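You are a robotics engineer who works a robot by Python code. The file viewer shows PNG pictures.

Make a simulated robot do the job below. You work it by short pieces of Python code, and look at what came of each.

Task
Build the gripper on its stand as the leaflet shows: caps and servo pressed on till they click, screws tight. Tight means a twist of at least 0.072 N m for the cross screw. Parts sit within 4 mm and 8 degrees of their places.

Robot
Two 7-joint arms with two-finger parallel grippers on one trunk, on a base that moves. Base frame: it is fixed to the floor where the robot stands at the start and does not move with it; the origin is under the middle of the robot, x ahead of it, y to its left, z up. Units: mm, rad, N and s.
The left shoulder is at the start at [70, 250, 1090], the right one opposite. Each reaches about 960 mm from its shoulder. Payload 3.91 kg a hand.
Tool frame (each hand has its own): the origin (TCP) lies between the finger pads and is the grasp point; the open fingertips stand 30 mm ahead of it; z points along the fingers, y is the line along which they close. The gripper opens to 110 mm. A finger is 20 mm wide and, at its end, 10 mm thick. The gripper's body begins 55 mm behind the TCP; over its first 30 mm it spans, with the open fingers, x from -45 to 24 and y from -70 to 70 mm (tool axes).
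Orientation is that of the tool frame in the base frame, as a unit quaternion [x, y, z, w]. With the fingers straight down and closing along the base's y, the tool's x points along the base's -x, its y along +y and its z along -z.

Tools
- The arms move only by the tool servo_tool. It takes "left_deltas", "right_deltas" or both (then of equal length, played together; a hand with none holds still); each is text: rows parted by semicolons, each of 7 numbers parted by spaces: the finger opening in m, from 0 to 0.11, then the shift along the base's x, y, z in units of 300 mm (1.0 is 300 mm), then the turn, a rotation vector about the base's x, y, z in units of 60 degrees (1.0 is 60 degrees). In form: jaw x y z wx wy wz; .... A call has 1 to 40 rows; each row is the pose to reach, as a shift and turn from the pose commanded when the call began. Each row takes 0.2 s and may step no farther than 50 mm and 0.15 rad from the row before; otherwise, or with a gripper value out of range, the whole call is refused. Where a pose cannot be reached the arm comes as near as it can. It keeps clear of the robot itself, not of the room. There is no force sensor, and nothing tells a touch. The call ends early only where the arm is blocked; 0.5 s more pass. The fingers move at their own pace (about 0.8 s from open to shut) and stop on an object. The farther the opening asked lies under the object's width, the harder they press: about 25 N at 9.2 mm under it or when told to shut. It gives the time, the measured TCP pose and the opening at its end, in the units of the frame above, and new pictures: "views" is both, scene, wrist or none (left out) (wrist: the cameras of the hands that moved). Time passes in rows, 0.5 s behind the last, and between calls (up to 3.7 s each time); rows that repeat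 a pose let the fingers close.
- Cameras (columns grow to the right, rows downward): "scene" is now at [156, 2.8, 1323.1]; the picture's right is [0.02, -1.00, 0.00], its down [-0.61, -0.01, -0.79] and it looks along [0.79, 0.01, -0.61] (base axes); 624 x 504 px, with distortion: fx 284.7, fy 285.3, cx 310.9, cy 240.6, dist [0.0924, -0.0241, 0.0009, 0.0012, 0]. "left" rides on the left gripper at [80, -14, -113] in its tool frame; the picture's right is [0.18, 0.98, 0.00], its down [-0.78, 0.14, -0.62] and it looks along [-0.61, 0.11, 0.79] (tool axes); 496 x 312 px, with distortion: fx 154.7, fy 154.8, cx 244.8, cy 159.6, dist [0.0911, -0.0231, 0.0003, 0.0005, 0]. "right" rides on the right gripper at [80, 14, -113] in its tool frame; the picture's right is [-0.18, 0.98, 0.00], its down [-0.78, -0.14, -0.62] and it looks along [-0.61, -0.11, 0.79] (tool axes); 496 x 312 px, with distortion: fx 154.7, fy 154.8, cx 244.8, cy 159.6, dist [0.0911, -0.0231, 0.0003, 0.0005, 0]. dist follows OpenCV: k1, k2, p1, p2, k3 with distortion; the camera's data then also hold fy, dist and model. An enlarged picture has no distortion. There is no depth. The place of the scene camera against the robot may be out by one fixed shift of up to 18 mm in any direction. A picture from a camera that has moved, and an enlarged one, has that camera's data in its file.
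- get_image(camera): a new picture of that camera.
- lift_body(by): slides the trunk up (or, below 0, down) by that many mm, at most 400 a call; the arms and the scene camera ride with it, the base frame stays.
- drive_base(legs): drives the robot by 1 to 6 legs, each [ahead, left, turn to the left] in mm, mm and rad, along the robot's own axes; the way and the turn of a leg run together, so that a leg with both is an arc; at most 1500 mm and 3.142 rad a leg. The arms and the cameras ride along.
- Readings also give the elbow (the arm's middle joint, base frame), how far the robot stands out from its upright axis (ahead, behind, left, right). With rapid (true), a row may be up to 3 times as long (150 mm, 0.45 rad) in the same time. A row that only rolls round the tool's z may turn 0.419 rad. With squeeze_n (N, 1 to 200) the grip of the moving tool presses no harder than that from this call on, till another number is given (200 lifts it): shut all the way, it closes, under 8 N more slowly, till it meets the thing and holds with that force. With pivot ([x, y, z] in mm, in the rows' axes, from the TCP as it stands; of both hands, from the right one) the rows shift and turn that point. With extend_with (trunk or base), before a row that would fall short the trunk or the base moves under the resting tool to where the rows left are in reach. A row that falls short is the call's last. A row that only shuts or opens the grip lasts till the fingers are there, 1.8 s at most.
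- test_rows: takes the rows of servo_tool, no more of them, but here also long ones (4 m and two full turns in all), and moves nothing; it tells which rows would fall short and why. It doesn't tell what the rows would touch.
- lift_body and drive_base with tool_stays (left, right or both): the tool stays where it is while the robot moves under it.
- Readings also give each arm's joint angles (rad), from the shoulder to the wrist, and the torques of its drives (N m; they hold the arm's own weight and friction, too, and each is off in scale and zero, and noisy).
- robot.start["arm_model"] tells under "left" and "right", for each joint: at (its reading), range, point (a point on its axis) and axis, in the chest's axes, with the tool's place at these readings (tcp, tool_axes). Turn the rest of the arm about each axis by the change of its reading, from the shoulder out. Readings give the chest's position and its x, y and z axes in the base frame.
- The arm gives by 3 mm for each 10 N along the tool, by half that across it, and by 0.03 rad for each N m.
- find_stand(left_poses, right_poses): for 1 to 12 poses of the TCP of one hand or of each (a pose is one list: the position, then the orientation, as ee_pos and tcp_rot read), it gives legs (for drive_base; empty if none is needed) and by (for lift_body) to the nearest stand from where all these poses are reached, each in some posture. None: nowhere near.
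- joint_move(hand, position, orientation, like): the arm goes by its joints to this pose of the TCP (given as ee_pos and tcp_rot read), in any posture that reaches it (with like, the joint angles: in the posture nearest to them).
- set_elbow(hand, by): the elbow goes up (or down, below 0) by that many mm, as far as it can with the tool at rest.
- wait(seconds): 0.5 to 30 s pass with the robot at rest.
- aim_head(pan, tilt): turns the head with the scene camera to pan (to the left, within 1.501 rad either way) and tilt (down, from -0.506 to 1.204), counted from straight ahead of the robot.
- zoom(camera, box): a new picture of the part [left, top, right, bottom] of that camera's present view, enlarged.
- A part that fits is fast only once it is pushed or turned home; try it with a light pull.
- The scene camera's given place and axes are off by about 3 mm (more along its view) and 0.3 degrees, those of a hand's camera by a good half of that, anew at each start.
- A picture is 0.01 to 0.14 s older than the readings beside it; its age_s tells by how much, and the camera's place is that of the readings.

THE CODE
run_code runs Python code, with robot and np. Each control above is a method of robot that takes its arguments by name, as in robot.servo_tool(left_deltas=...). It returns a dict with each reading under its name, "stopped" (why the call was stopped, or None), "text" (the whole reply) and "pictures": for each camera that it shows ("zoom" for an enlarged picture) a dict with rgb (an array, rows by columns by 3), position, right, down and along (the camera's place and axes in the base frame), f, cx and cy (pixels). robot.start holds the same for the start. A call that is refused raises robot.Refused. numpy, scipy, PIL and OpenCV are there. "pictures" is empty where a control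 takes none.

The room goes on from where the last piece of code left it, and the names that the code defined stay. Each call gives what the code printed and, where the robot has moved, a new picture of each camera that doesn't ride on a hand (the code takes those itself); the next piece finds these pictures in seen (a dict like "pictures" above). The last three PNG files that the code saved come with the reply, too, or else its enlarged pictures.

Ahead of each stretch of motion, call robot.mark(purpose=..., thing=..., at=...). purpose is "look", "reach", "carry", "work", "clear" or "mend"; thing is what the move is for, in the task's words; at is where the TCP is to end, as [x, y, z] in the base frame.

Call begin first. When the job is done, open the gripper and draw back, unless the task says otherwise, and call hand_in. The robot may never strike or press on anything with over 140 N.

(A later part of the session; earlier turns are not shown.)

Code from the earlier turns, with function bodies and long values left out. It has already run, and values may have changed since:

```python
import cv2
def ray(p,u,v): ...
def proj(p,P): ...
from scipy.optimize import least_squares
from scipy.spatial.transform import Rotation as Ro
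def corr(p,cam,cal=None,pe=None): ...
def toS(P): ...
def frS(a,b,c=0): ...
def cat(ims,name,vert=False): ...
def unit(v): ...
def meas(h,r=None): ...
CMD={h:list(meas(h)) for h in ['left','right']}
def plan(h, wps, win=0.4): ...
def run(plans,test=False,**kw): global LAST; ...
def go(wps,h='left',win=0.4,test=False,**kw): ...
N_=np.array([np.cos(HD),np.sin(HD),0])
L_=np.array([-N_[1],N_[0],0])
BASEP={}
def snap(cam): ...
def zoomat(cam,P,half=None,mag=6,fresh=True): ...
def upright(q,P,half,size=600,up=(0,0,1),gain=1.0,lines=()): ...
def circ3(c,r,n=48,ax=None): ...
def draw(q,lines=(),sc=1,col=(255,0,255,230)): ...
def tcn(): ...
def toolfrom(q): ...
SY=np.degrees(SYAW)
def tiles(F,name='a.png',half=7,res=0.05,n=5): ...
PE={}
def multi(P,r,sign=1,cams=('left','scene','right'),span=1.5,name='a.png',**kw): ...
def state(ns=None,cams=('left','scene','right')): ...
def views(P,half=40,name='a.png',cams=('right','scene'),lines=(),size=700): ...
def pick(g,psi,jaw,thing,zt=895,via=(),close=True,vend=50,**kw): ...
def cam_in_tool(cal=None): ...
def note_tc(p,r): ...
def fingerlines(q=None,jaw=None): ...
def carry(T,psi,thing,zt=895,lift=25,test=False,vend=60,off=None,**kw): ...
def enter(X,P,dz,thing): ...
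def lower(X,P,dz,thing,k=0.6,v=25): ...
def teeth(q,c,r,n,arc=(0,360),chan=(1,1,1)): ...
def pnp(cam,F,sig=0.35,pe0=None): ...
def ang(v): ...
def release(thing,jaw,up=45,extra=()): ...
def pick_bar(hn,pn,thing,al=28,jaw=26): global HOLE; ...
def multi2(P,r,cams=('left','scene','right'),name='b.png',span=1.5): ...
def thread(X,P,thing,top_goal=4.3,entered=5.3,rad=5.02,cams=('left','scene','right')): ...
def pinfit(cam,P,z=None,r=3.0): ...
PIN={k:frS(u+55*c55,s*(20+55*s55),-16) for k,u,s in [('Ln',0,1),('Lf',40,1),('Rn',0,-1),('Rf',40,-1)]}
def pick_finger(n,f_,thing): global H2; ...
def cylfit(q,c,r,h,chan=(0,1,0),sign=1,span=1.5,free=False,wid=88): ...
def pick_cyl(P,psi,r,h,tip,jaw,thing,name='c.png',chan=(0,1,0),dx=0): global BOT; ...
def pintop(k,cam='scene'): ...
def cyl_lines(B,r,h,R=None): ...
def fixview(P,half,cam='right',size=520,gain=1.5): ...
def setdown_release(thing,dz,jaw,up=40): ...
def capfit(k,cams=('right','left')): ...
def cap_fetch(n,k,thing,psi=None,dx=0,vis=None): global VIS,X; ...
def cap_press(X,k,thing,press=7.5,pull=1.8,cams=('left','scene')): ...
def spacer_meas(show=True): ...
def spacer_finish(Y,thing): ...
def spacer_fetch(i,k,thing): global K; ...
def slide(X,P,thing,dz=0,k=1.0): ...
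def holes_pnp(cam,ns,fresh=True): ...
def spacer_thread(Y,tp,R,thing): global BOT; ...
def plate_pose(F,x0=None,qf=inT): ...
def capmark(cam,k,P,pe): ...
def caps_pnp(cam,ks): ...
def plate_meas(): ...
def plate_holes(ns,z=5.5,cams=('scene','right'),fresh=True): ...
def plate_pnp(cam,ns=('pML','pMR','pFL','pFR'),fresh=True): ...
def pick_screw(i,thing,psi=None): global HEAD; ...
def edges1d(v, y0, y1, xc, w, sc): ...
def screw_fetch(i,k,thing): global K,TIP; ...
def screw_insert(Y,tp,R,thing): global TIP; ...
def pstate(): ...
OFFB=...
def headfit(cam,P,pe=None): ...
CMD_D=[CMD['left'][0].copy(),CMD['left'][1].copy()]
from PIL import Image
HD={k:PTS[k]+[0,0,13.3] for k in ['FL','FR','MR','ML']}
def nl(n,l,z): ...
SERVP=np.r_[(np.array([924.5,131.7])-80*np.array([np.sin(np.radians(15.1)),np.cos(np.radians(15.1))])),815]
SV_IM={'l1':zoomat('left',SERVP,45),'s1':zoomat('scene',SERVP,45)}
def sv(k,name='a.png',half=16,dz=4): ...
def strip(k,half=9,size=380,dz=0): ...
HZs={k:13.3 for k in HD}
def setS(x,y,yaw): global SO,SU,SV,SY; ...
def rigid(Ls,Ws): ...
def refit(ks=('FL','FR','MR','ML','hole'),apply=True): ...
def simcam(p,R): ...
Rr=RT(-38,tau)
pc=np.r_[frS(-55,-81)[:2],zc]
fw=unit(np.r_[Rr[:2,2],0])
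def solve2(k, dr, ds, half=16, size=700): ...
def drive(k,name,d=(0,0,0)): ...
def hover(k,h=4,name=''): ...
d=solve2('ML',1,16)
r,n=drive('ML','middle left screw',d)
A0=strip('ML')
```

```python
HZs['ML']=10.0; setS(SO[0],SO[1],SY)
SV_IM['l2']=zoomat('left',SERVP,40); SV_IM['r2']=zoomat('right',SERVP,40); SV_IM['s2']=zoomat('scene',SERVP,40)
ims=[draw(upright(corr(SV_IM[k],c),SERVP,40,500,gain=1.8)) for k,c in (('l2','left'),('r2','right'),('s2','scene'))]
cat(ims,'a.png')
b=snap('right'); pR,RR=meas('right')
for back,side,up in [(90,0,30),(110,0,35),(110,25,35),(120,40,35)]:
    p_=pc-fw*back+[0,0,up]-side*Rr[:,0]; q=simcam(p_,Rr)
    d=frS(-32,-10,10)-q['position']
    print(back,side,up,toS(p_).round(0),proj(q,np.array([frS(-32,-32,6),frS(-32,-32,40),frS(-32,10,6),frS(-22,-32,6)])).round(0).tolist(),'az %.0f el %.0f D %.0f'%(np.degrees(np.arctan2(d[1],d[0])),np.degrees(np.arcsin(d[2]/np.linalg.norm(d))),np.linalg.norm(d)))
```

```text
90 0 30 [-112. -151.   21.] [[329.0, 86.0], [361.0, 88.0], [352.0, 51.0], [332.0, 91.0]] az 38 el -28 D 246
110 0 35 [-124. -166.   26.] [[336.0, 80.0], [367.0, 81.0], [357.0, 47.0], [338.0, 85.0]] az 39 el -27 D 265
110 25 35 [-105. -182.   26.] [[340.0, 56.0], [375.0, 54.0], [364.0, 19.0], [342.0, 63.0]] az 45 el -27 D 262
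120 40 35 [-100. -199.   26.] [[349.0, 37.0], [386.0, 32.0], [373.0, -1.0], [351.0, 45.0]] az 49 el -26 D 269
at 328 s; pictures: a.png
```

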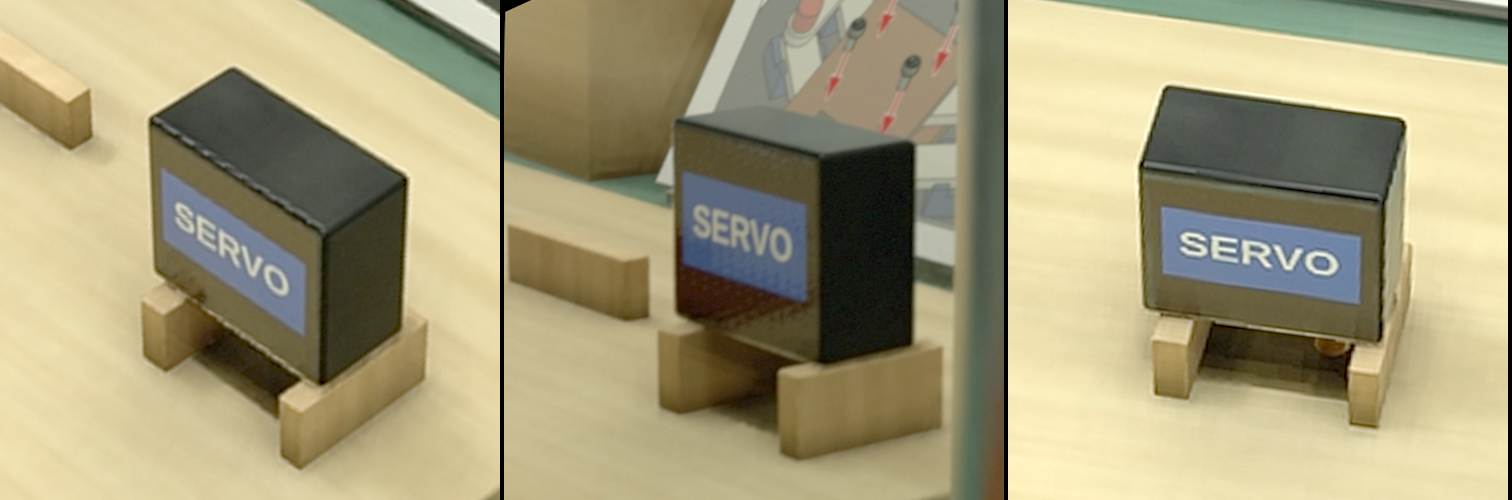

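```python
p0=CMD['left'][0]; Hh=CMD_D[0]+[0,0,80]; W1=nl(900,590,1040)
wl=[dict(p=np.r_[p0[:2],1030],v=70),dict(p=np.r_[(p0+unit(np.r_[(W1-p0)[:2],0])*25)[:2],1040],v=150),dict(p=W1),dict(p=Hh,R=CMD_D[1],v=150)]
wr=[dict(t=0.8),dict(p=pc+[0,0,10],v=50),dict(p=pc-fw*30+[0,0,45],v=100),dict(p=pc-fw*110+[0,0,50],jaw=110,v=100)]
pl={'left':plan('left',wl,0.5),'right':plan('right',wr,0.5)}
run(pl,True)
robot.mark(purpose='carry',thing='power screwdriver back to its block',at=Hh.tolist())
r=run(pl)
refit()
P=np.array([1130.,330,865])
p=zoomat('scene',P,25); q=upright(corr(p,'scene',None,PE.get('scene')),P,30,700,gain=1.0)
lines=[np.array([[1130.9,329.8,849.2],[1130.9,329.8,900]])]+[circ3(np.array([1130.9,329.8,z]),3.5) for z in (849.2,860,870,880)]
p2=zoomat('left',np.array([1130.9,329.8,849.2]),25); q2=upright(corr(p2,'left'),np.array([1130.9,329.8,855]),30,700)
cat([draw(q,lines),draw(q2,lines)],'a.png')
cat([strip(k,size=380)[0] for k in HD],'b.png')
```

```text
22 rows every row is in reach
left t 333.6 p [1129.5  330.8 1037. ] yaw -19.70 tz [1.03 5.91] err [ 0.  -0.8 -1.1] [ 5.91 -1.03 -0.44] jaw 41.7 q [1.737, 0.541, -1.475, 0.654, 1.508, -1.791, 0.028] tq [23.1, -1.06, 6.08, 1.91, -0.1, -0.25, -0.11]  
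right t 333.6 p [ 573.2 -310.3  867.6] yaw -37.93 tz [350.73 450.75] err [-1.75  1.7  -0.71] [-2.06  2.21  1.31] jaw 109.9 q [1.157, 1.639, -1.379, 2.281, -1.325, 0.873, -2.248] tq [7.27, 5.18, 9.72, 0.76, 0.27, -0.75, -0.11]  
FL [-0.05  0.05 -3.3 ] 2.82 0.07 True
FR [ 0.05  0.09 -3.3 ] 2.85 0.046 True
MR [ 0.08 -0.01 -3.29] 2.87 0.038 True
ML [ 0.02 -0.1  -3.3 ] 2.86 0.04 True
hole [-0.13  0.14  0.  ] 4.53 0.02 True
stand 696.09 -143.16 1.12 [0.05 0.07 0.09 0.13 0.16]
at 334 s; pictures: scene, a.png, b.png
```

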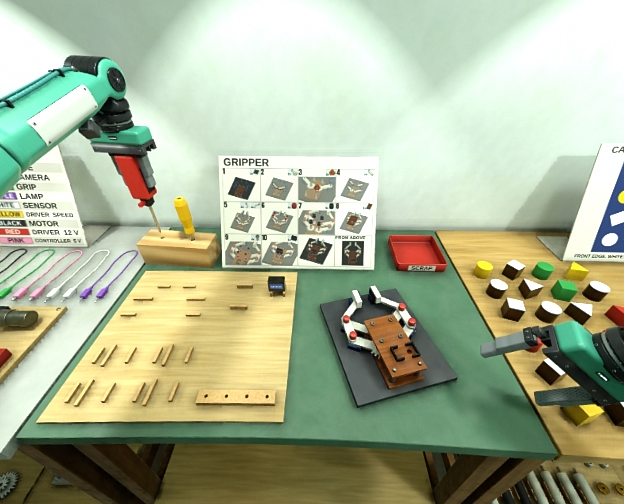

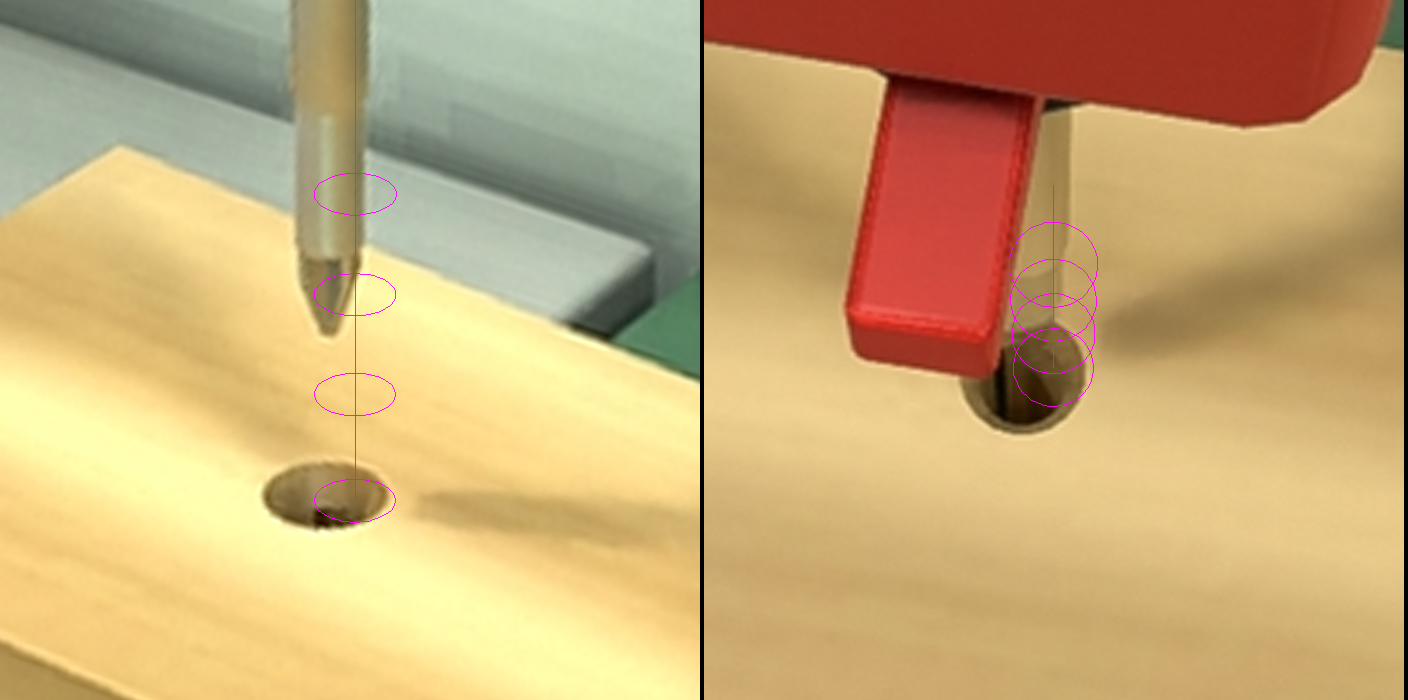

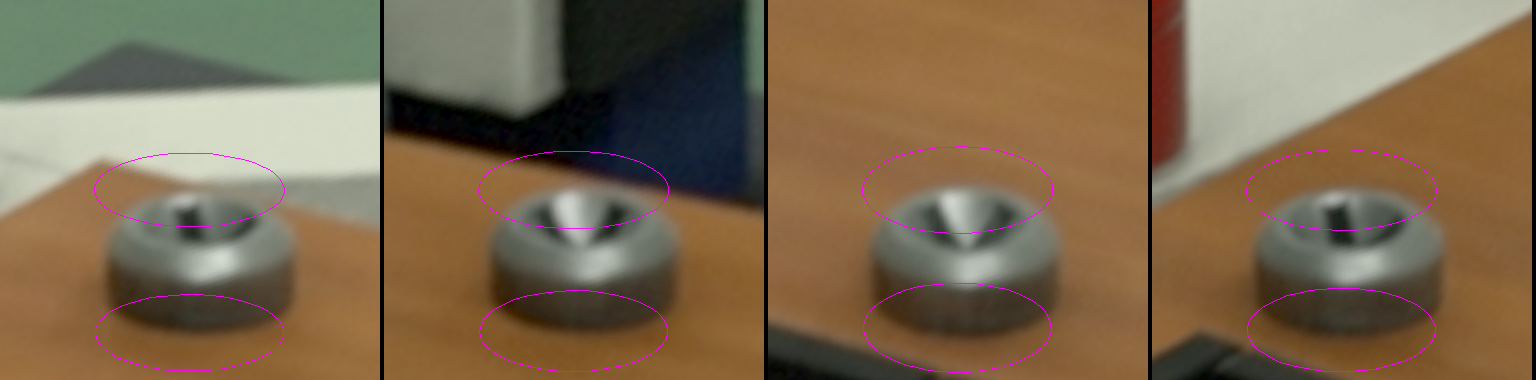

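```python
robot.mark(purpose='carry',thing='power screwdriver into its block',at=CMD_D[0].tolist())
r=go([dict(d=[0.1,0.4,-25],v=45),dict(p=CMD_D[0]+[0.1,0.4,8],v=70),dict(p=CMD_D[0]+[0.1,0.4,0],v=25)])
z=robot.zoom(camera='scene',box=[130,180,210,260])['pictures']['zoom']
Image.fromarray(z['rgb']).save('a.png')
SV_IM['l3']=zoomat('left',SERVP,40); SV_IM['r3']=zoomat('right',SERVP,40); SV_IM['s3']=zoomat('scene',SERVP,40)
ims=[draw(upright(corr(SV_IM[k],c),SERVP,40,500,gain=1.8)) for k,c in (('l3','left'),('r3','right'),('s3','scene'))]
cat(ims,'b.png')
```

```text
left t 335.9 p [1131.   331.6  957.9] yaw -19.58 tz [-1.29  4.28] err [ 1.4 -0.4 -0.2] [4.28 1.29 1.53] jaw 41.7 q [1.632, 0.583, -1.497, 0.733, 1.52, -1.679, 0.066] tq [23.65, -0.82, 6.2, 1.87, -0.28, -0.19, -0.06]  
Traceback (most recent call last):
  File "code139", line 5, in <module>
    SV_IM['l3']=zoomat('left',SERVP,40); SV_IM['r3']=zoomat('right',SERVP,40); SV_IM['s3']=zoomat('scene',SERVP,40)
                ~~~~~~^^^^^^^^^^^^^^^^^
  File "code20", line 12, in zoomat
    return robot.zoom(camera=cam,box=box)['pictures']['zoom']
           ~~~~~~~~~~^^^^^^^^^^^^^^^^^^^^
Refused: -572 is not a number from 0 to 496
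at 336 s; pictures: scene, a.png
```

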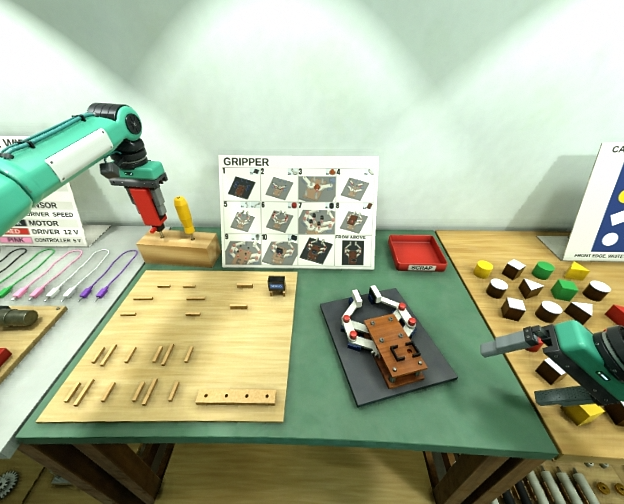

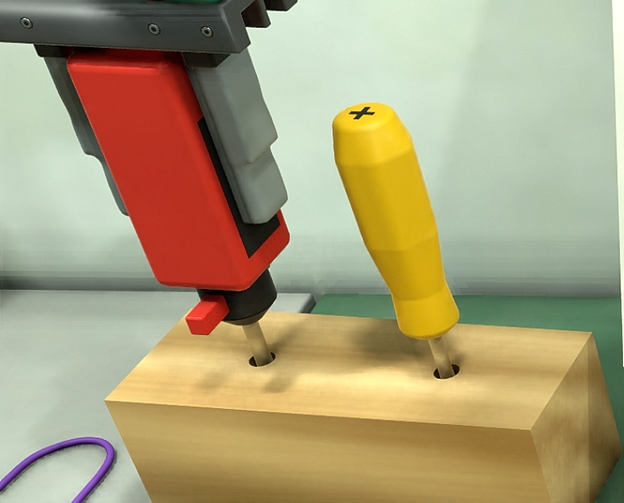

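```python
QS={k:upright(corr(SV_IM[k],c),SERVP,40,500,gain=1.8) for k,c in (('l2','left'),('r2','right'),('s2','scene'))}
obs={'l2':{(1,1,1):(234,67),(-1,1,1):(150,118),(-1,-1,1):(326,233),(1,-1,1):(409,178),(-1,1,0):(154,276),(-1,-1,0):(322,387),(1,-1,0):(404,332)},
'r2':{(-1,1,1):(171,119),(-1,-1,1):(317,155),(1,-1,1):(409,141),(1,1,1):(264,107),(-1,1,0):(174,316),(-1,-1,0):(318,364),(1,-1,0):(408,345)},
's2':{(1,1,1):(158,86),(1,-1,1):(398,119),(-1,1,1):(133,163),(-1,-1,1):(377,196),(-1,1,0):(137,309),(-1,-1,0):(373,342)}}
def corner(x,k):
    a=np.radians(x[2]); e=np.array([np.cos(a),np.sin(a),0]); v=np.array([-np.sin(a),np.cos(a),0])
    return np.array([x[0],x[1],x[6] if k[2] else x[5]])+e*k[0]*x[3]/2+v*k[1]*x[4]/2
def boxlines(x):
    L=[]
    for z in (0,1): L.append(np.array([corner(x,(a,b,z)) for a,b in [(1,1),(1,-1),(-1,-1),(-1,1),(1,1)]]))
    for a in (1,-1):
        for b_ in (1,-1): L.append(np.array([corner(x,(a,b_,0)),corner(x,(a,b_,1))]))
    return L
def res(x):
    o=[]
    for i,n in enumerate(obs):
        for k,uv in obs[n].items(): o+=list(proj(QS[n],corner(x,k))[0]+x[7+2*i:9+2*i]-uv)
    return np.r_[o,x[7:]*0.2]
s_=least_squares(res,np.r_[SERVP[:2],-15,20,40,800,830,np.zeros(6)]); XS=s_.x[:7]; print(s_.x,np.abs(s_.fun).max())
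print('n,l',XS[:2]@N_[:2],XS[:2]@L_[:2])
cat([draw(QS[n],boxlines(XS)) for n in QS],'a.png')
p=zoomat('scene',np.r_[XS[:2],800],18); cat([draw(upright(corr(p,'scene'),np.r_[XS[:2],800],25,600,gain=2.0))],'b.png')
p=zoomat('right',np.r_[XS[:2],800],22); cat([draw(upright(corr(p,'right'),np.r_[XS[:2],800],30,600,gain=2.2))],'c.png')
```

```text
[908.33  51.98 -15.06  18.41  38.46 802.06 835.04   0.13   5.43   8.86   5.93   2.82   1.55] 3.84954551534463
n,l 865.0031030509363 282.02076835620267
at 336 s; pictures: a.png, b.png, c.png
```

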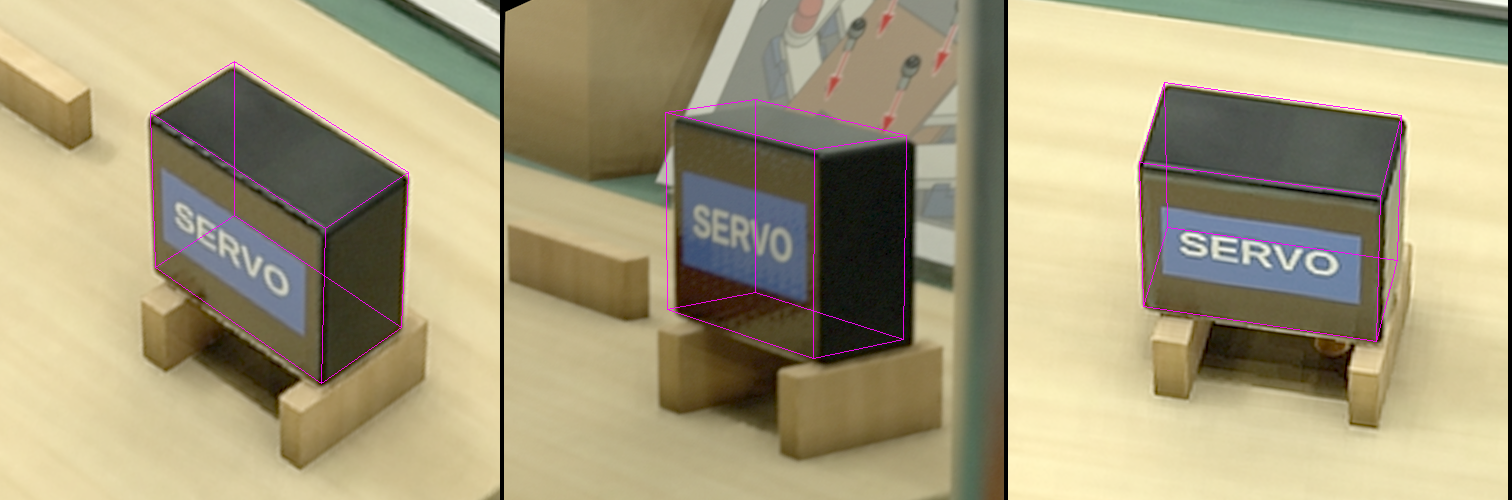

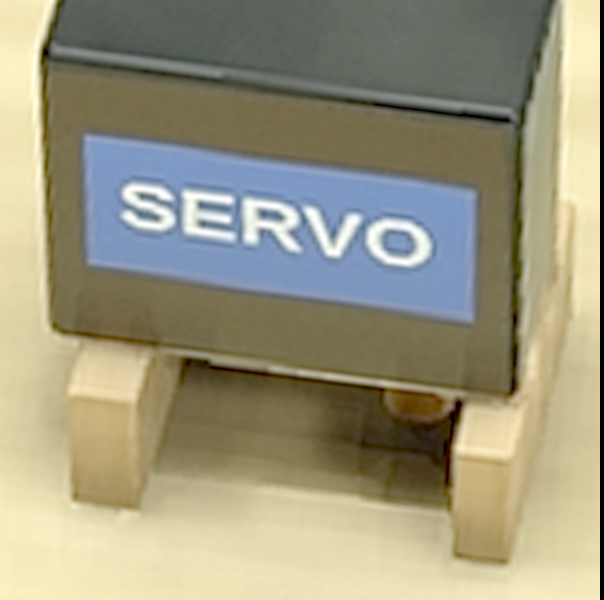

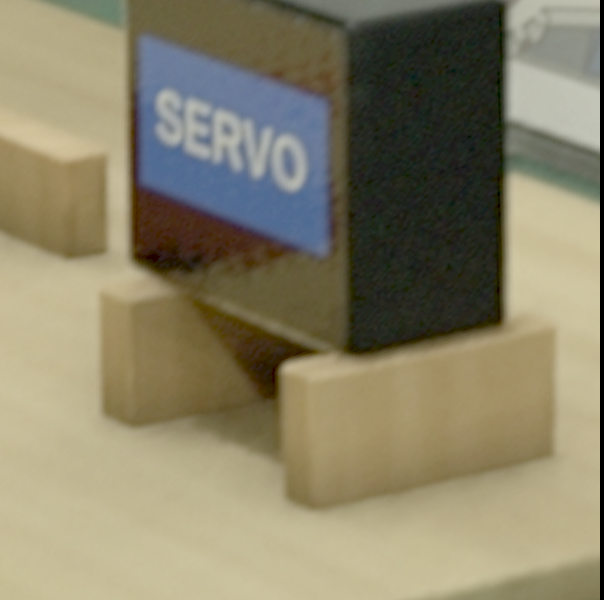

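```python
robot.mark(purpose='clear',thing='power screwdriver',at=(CMD['left'][0]-N_*110+[0,0,20]).tolist())
p0=CMD['left'][0].copy()
G=np.r_[XS[:2],843.0]; c=G-OFFB
u=unit(np.r_[(p0-N_*115-c)[:2],0])
w1=[dict(jaw=66,hold=0.3),dict(p=p0+[0,0,15]-N_*5,v=80),dict(p=p0+[0,0,20]-N_*80,v=150)]
w2=[dict(p=p0+[0,0,15]-N_*125-L_*20,v=200),dict(p=np.r_[(c+u*40)[:2],905],psi=-15.06,jaw=62),dict(p=c+[0,0,40],v=150),dict(p=c,v=50)]
pl=plan('left',w1+w2,0.3); run({'left':pl},True)
robot.mark(purpose='reach',thing='servo',at=G.tolist())
r=run({'left':pl})
z=robot.zoom(camera='scene',box=[130,180,210,260])['pictures']['zoom']
Image.fromarray(z['rgb']).save('b.png')
Pc=np.r_[XS[:2],820]; XS2=XS.copy(); XS2[3:5]=[20,40]; XS2[5]=801
ims=[]
for c_ in ('left','right','scene'):
    p=zoomat(c_,Pc,40); SV_IM[c_+'4']=p; ims.append(draw(upright(corr(p,c_),Pc,45,520,gain=1.8),boxlines(XS2)))
cat(ims,'a.png')
```

```text
20 rows every row is in reach
left t 341.1 p [908.6  52.1 843.8] yaw -15.06 tz [0.52 3.97] err [-0.03  0.12 -0.2 ] [ 3.97 -0.52 -0.01] jaw 62.0 q [1.463, 0.442, -1.557, 1.491, 1.471, -1.534, 1.045] tq [19.64, 0.08, 8.42, 2.3, -0.09, -0.24, -0.09]
at 341 s; pictures: scene, b.png, a.png
```

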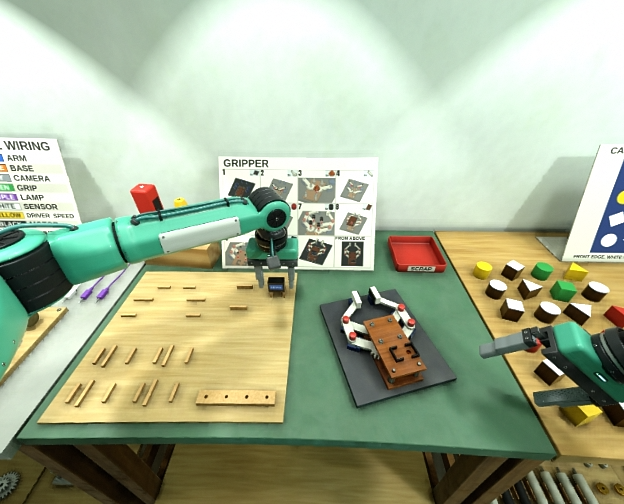

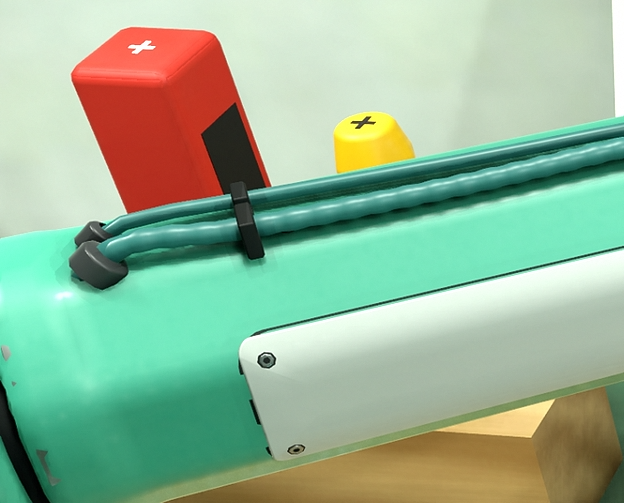

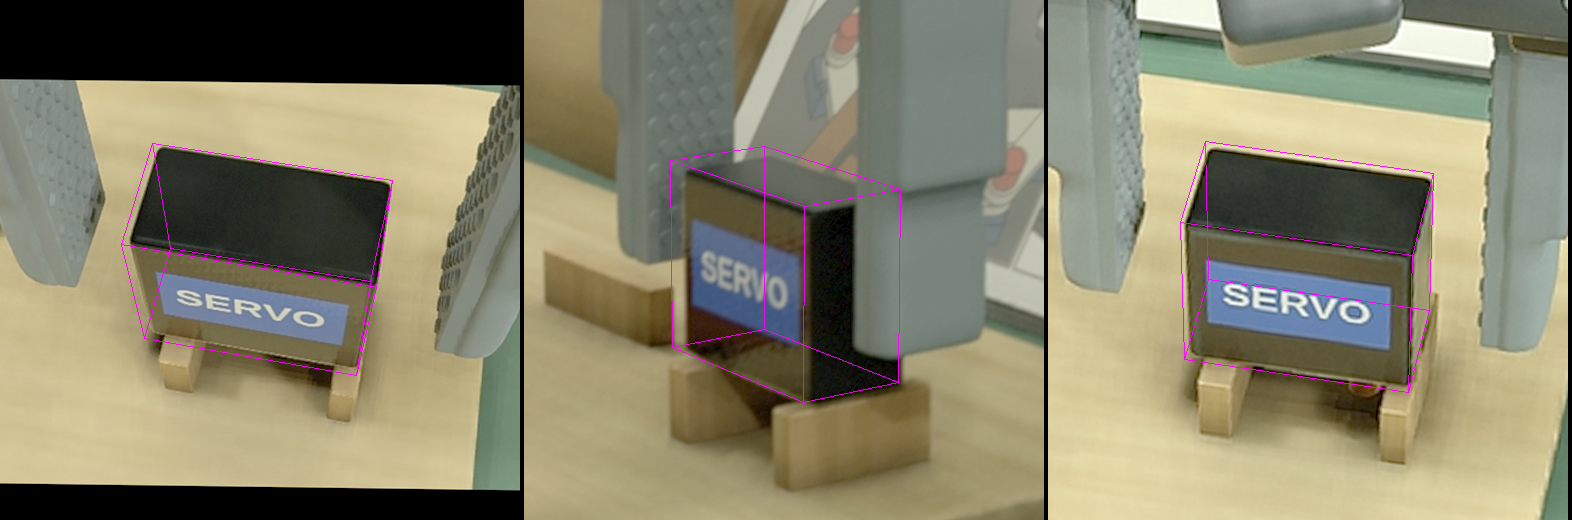

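```python
r=go([dict(jaw=0,hold=0.5)],win=0.2)
Pc=np.r_[XS[:2],820]
ims=[];QS={}
for c_ in ('left','right','scene'):
    p=zoomat(c_,Pc,28); SV_IM[c_+'5']=p; QS[c_]=upright(corr(p,c_),Pc,32,700,gain=1.8); ims.append(draw(QS[c_]))
cat([ims[0],ims[2]],'a.png'); cat([ims[1]],'b.png')
print(toolfrom(corr(BASEP['left'],'left')))
```

```text
left t 342.3 p [908.4  51.9 843.9] yaw -15.06 tz [-1.2   6.21] err [-0.23 -0.08 -0.1 ] [ 6.21  1.2  -0.01] jaw 39.0 q [1.463, 0.44, -1.557, 1.489, 1.473, -1.538, 1.045] tq [20.42, 0.06, 9.07, 1.89, -0.13, -0.39, -0.1]  
(array([909.6 ,  51.17, 843.87]), array([[-0.97,  0.26, -0.  ],
       [ 0.26,  0.97,  0.01],
       [ 0.  ,  0.01, -1.  ]]))
at 342 s; pictures: scene, a.png, b.png
```

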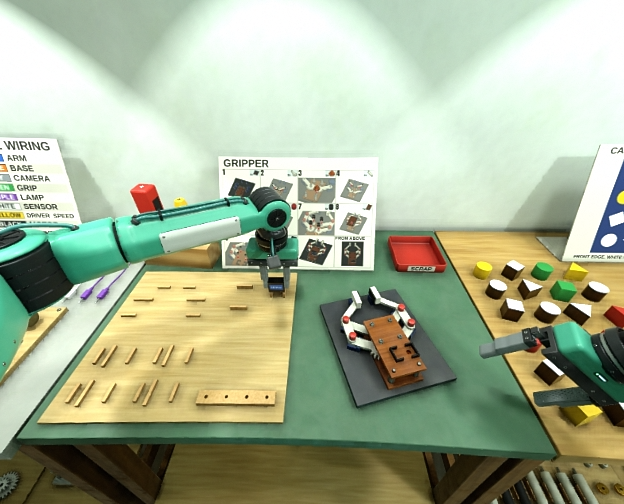

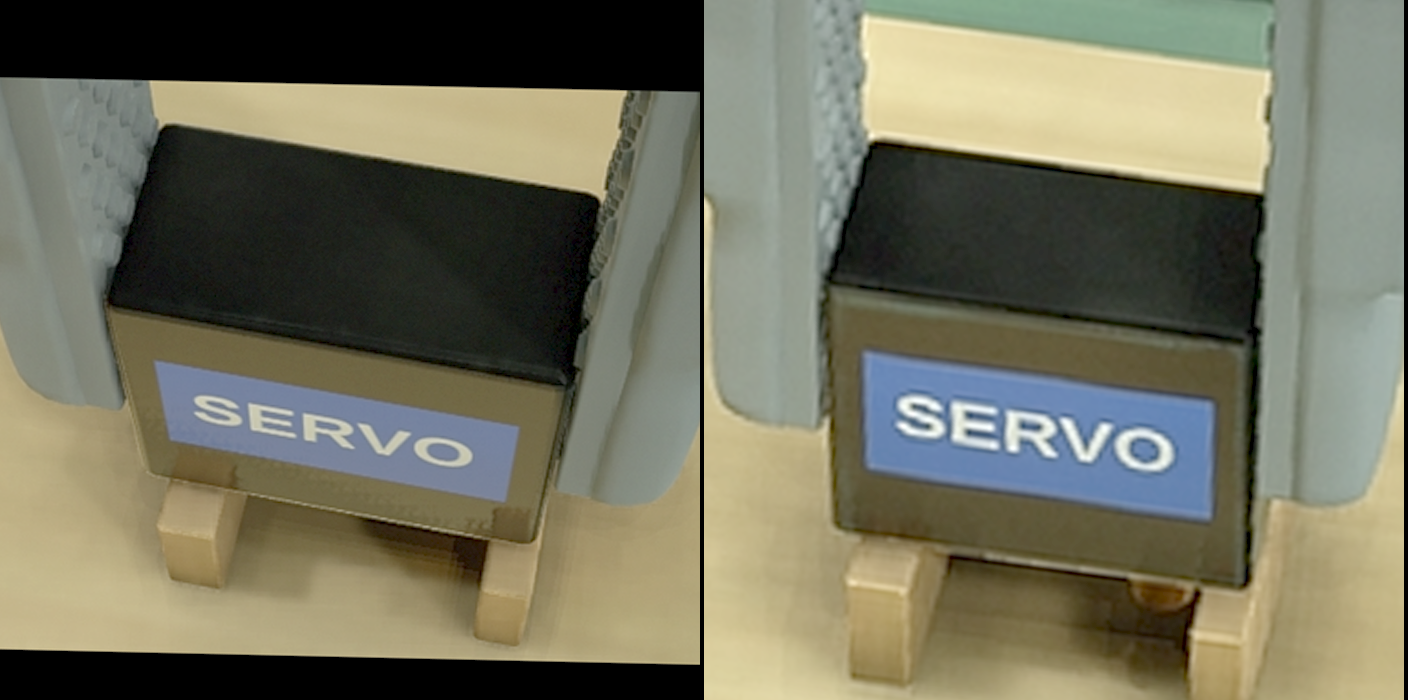

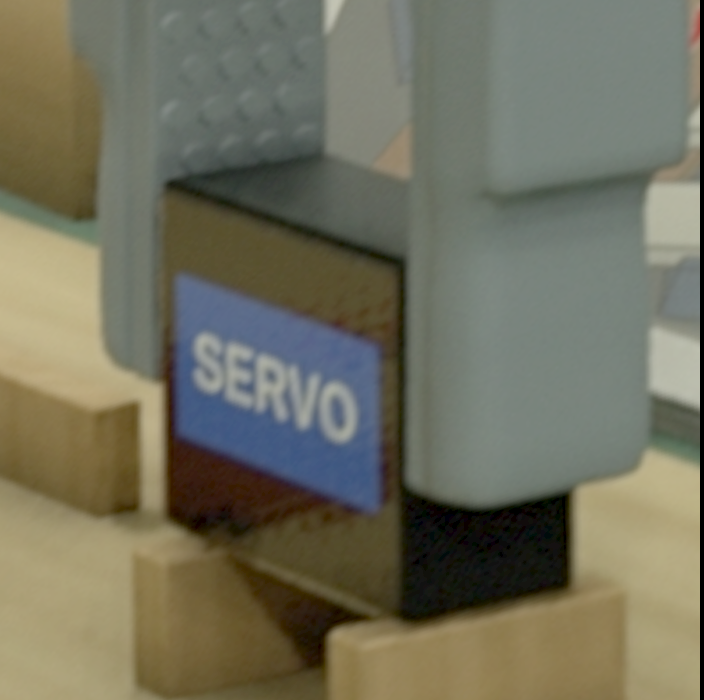

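```python
PK=frS(-32.3,-10.45,0)
T=PK+[0,0,22.5+42]
carry(T,SY,'servo',zt=925,lift=28,test=True)
r=carry(T,SY,'servo',zt=925,lift=28)
def rect(u0,u1,v0,v1,z): return np.array([frS(u0,v0,z),frS(u1,v0,z),frS(u1,v1,z),frS(u0,v1,z),frS(u0,v0,z)])
def pview(z=18,half=32,lines=(),size=760):
    global QS
    Pc=frS(-32.3,-10.5,z); QS={}
    for c_ in ('left','right','scene'):
        p=zoomat(c_,Pc,half*0.8); QS[c_]=upright(corr(p,c_,None,PE[c_] if c_!='left' else None),Pc,half,size,gain=1.9)
    cat([draw(QS['right'],lines),draw(QS['scene'],lines)],'a.png'); cat([draw(QS['left'],lines)],'b.png')
pview()
```

```text
14 rows every row is in reach
left t 345.4 p [ 663.9 -154.5  890.7] yaw 1.03 tz [-2.04  3.98] err [-0.1  -0.46 -1.06] [ 3.98  2.04 -1.6 ] jaw 39.0 q [1.531, -0.072, -1.55, 1.587, 1.531, -1.597, 1.932] tq [18.0, 0.07, 8.46, 2.05, -0.21, -0.16, -0.06]
at 345 s; pictures: scene, a.png, b.png
```

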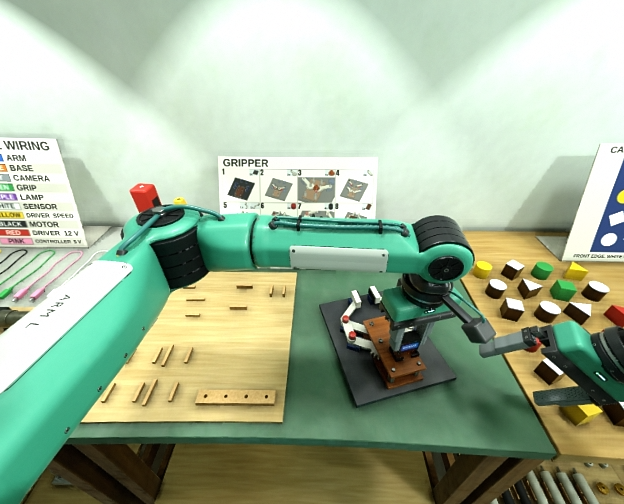

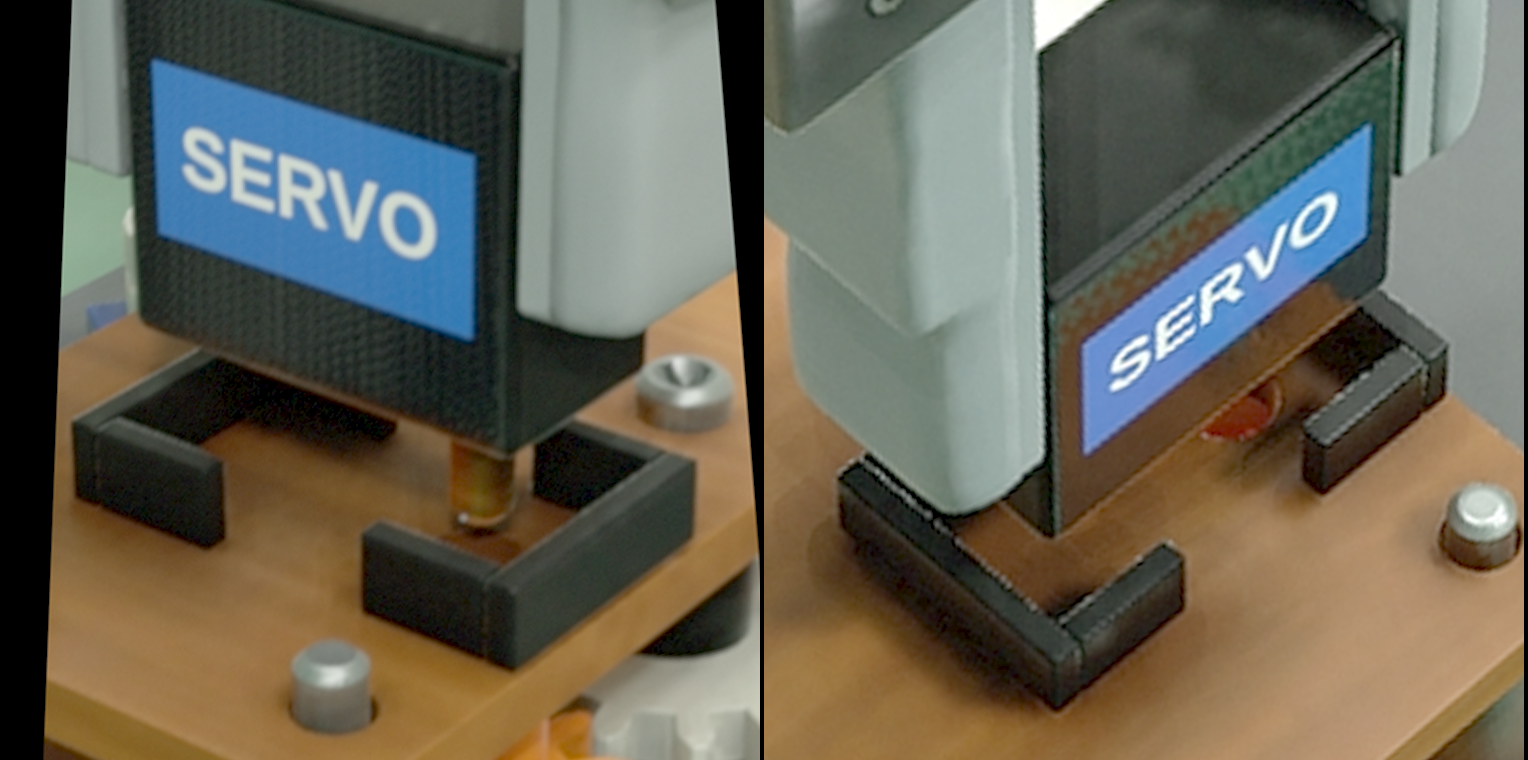

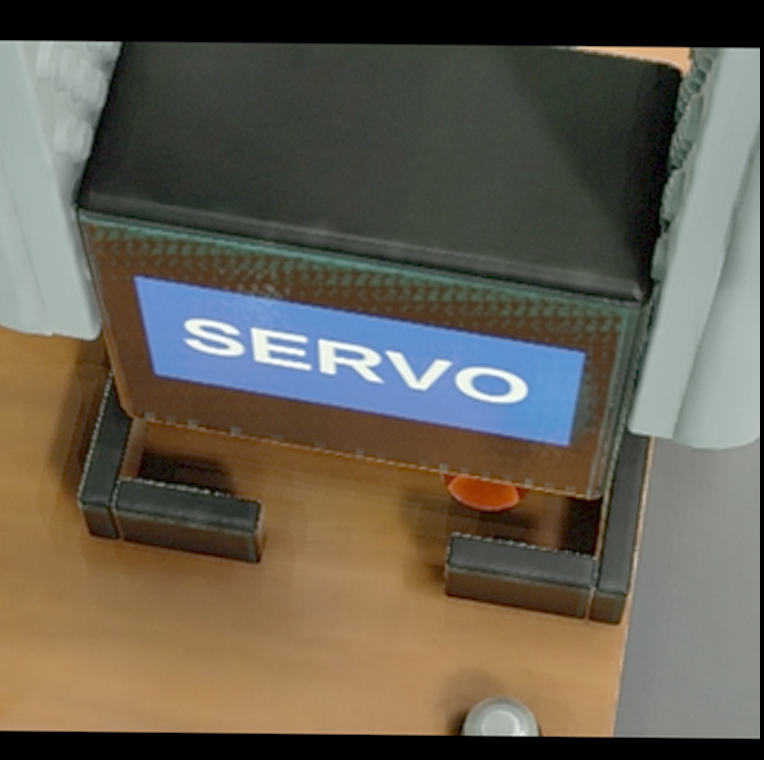

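```python
pko={'right':{(-1,-1,1):(514,590),(-1,-1,0):(513,668),(-1,1,1):(73,419),(-1,1,0):(75,497),(1,-1,1):(696,461),(1,-1,0):(694,537)},
'scene':{(-1,1,0):(296,710),(1,1,1):(74,468),(1,1,0):(78,527),(-1,-1,1):(684,345),(-1,-1,0):(682,397)},
'left':{(-1,1,1):(79,500),(-1,1,0):(91,535),(-1,-1,1):(627,595),(-1,-1,0):(618,623)}}
lab={'right':{(1,1):(151,58),(-1,1):(476,156),(-1,-1):(473,342),(1,-1):(158,234)},
'scene':{(1,1):(320,345),(-1,1):(608,122),(-1,-1):(604,236),(1,-1):(319,454)},
'left':{(1,1):(135,276),(-1,1):(585,352),(-1,-1):(570,446),(1,-1):(156,375)}}
svc={'right':{(-1,-1,0):(505,457),(-1,1,0):(139,322),(1,-1,0):(644,368),(-1,-1,1):(510,60)},
'scene':{(-1,1,0):(293,539),(-1,1,1):(287,297),(-1,-1,0):(624,283),(-1,-1,1):(632,38)},
'left':{(-1,1,0):(124,416),(-1,-1,0):(604,500),(-1,1,1):(78,208),(-1,-1,1):(647,299)}}
def SP(x,a,b_,z):
    R=Ro.from_rotvec([x[3]*1e-3,x[4]*1e-3,np.radians(x[5])]).as_matrix()
    return frS(*(np.array([-32.3+x[0],-10.5+x[1],x[2]])+R@np.array([a,b_,z])))
def res(x):
    o=[]
    for i,n in enumerate(pko):
        off=x[14+2*i:16+2*i]
        for k,uv in pko[n].items(): o+=list(proj(QS[n],frS(-32.3+k[0]*x[12]/2,-10.5+k[1]*x[13]/2,14 if k[2] else 5.9))[0]+off-uv)
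        for k,uv in lab[n].items(): o+=list(1.5*(proj(QS[n],SP(x,-x[6]/2-0.05,k[0]*x[9]/2,x[11]+k[1]*x[10]/2))[0]+off-uv))
        for k,uv in svc[n].items(): o+=list(0.6*(proj(QS[n],SP(x,k[0]*(x[6]/2-0.25),k[1]*(x[7]/2-0.25),k[2]*x[8]))[0]+off-uv))
    return np.r_[o,x[14:]*0.03,x[3:5]*0.05]
s_=least_squares(res,np.r_[0,0,22,0,0,0,19.5,39.5,33,33,16,16,27,47,np.zeros(6)]); XV=s_.x
print('du,dv,zb',XV[:3],'tilt',XV[3:5],'yaw',XV[5],'size',XV[6:9],'label',XV[9:12],'pocket',XV[12:14],'off',XV[14:],np.abs(s_.fun).max(),s_.fun.std())
print(toS(PIN) if np.ndim(PIN)==1 else PIN)
```

```text
du,dv,zb [ 0.61 -0.23 22.53] tilt [ 0.02 -3.81] yaw -0.2643168533073541 size [19.86 38.99 33.16] label [32.3  15.53 17.09] pocket [26.49 46.37] off [ 0.94 15.24  2.45 -1.75  1.23  3.6 ] 6.280082377352528 1.8208948943420944
{'Ln': array([713.72, -78.6 , 810.96]), 'Lf': array([753.24, -70.5 , 810.96]), 'Rn': array([ 742.2 , -207.06,  810.96]), 'Rf': array([ 781.51, -198.82,  810.96])}
at 345 s; pictures: none, as the robot has not moved
```

```python
d=-0.65*SU+0.25*SV
robot.mark(purpose='carry',thing='servo into its pocket',at=(CMD['left'][0]+d+[0,0,-10.7]).tolist())
r=go([dict(d=d+[0,0,-4],psi=SY+0.2,v=15),dict(d=[0,0,-6.7],v=12)])
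pview(z=18)
```

```text
left t 346.9 p [ 662.6 -154.8  880.9] yaw 1.38 tz [-0.05  4.  ] err [-0.75 -1.   -0.16] [4.   0.05 0.91] jaw 39.0 q [1.515, -0.072, -1.562, 1.588, 1.515, -1.587, 1.943] tq [18.07, -0.32, 8.79, 1.89, -0.19, -0.19, -0.07]
at 347 s; pictures: scene, a.png, b.png
```

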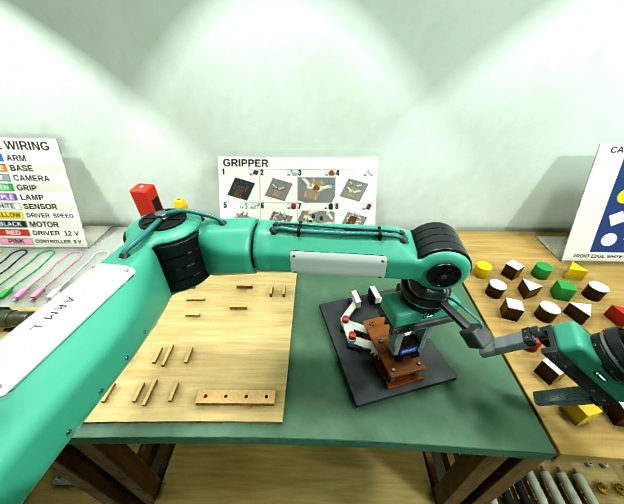

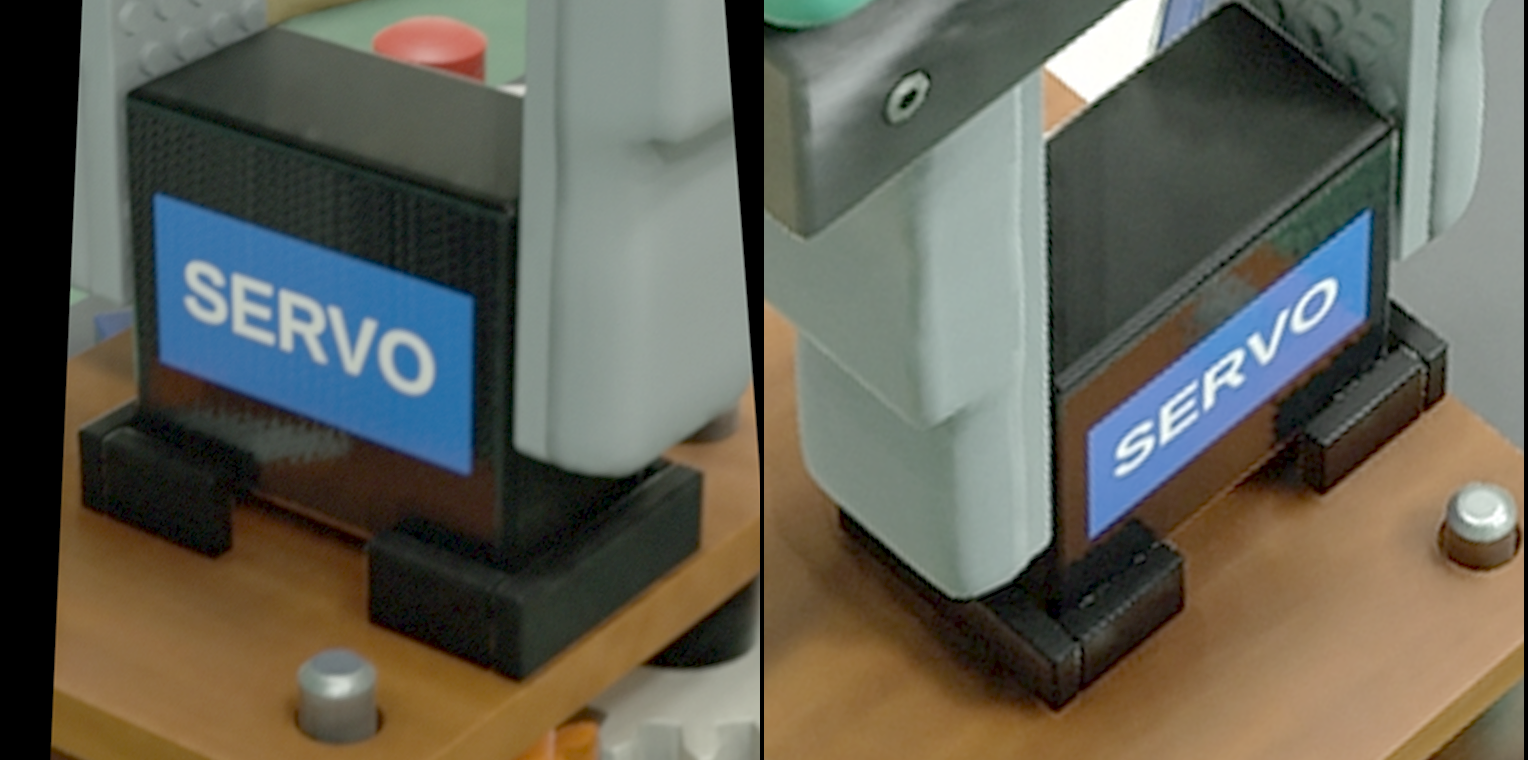

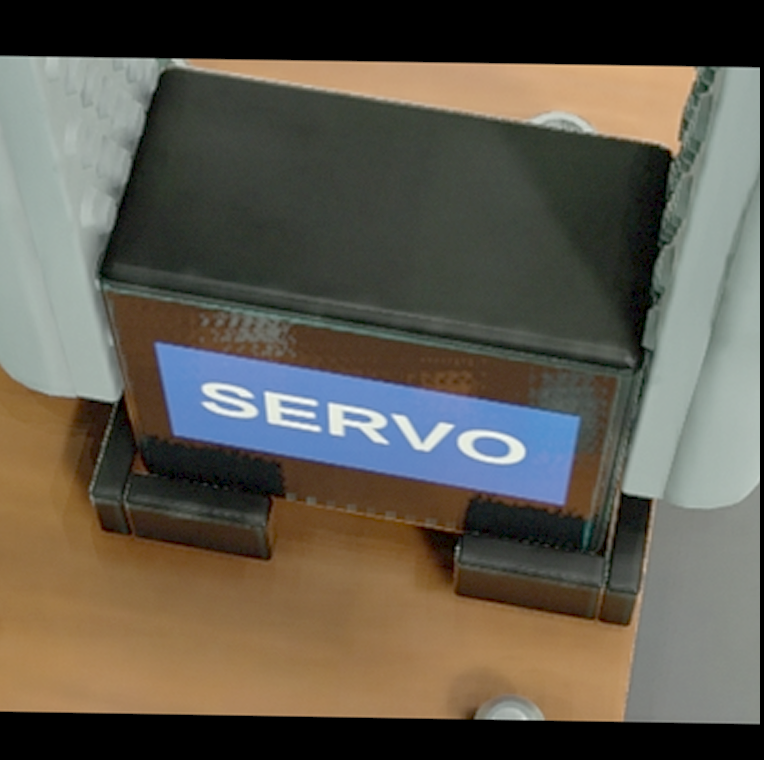

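```python
def labz():
    im=QS['right']['rgb'].astype(int); m=((im[...,2]-im[...,0])>90).astype(np.uint8)
    n,L,st,ce=cv2.connectedComponentsWithStats(m); i=1+np.argmax(st[1:,4]); m=(L==i).astype(np.uint8)
    cs,_=cv2.findContours(m,cv2.RETR_EXTERNAL,cv2.CHAIN_APPROX_NONE); M=cv2.moments(cs[0]); c=np.array([M['m10'],M['m01']])/M['m00']
    R=cv2.matchTemplate(QS['right']['rgb'],PINT,cv2.TM_CCOEFF_NORMED); y,x=np.unravel_index(R.argmax(),R.shape)
    c=c-np.array([x-285,y-640])
    o,d=ray(QS['right'],*c); f=frS(-42.2,0,0); t=((f-o)@SU)/(d@SU); return toS(o+t*d)
PINT=QS['right']['rgb'][640:750,285:395].copy(); LZ0=labz(); print(LZ0)
robot.mark(purpose='work',thing='servo: press until it clicks',at=(CMD['left'][0]+[0,0,-5.7]).tolist())
r=go([dict(d=[0,0,-12.7],v=10,hold=0.3)])
pview(z=18); print(labz(), 'bottom', 11.6+labz()[2]-LZ0[2])
```

```text
[-42.2  -11.84  26.9 ]
left t 349.0 p [ 664.  -154.4  875.4] yaw 1.38 tz [-0.02  2.  ] err [ 0.65 -0.6   7.04] [2.   0.02 0.91] jaw 39.0 q [1.504, -0.072, -1.567, 1.581, 1.506, -1.581, 1.937] tq [13.81, -1.0, 3.63, 1.85, -0.26, 0.15, -0.09]  
[-42.2  -14.    22.41] bottom 7.103434777019494
at 349 s; pictures: scene, a.png, b.png
```

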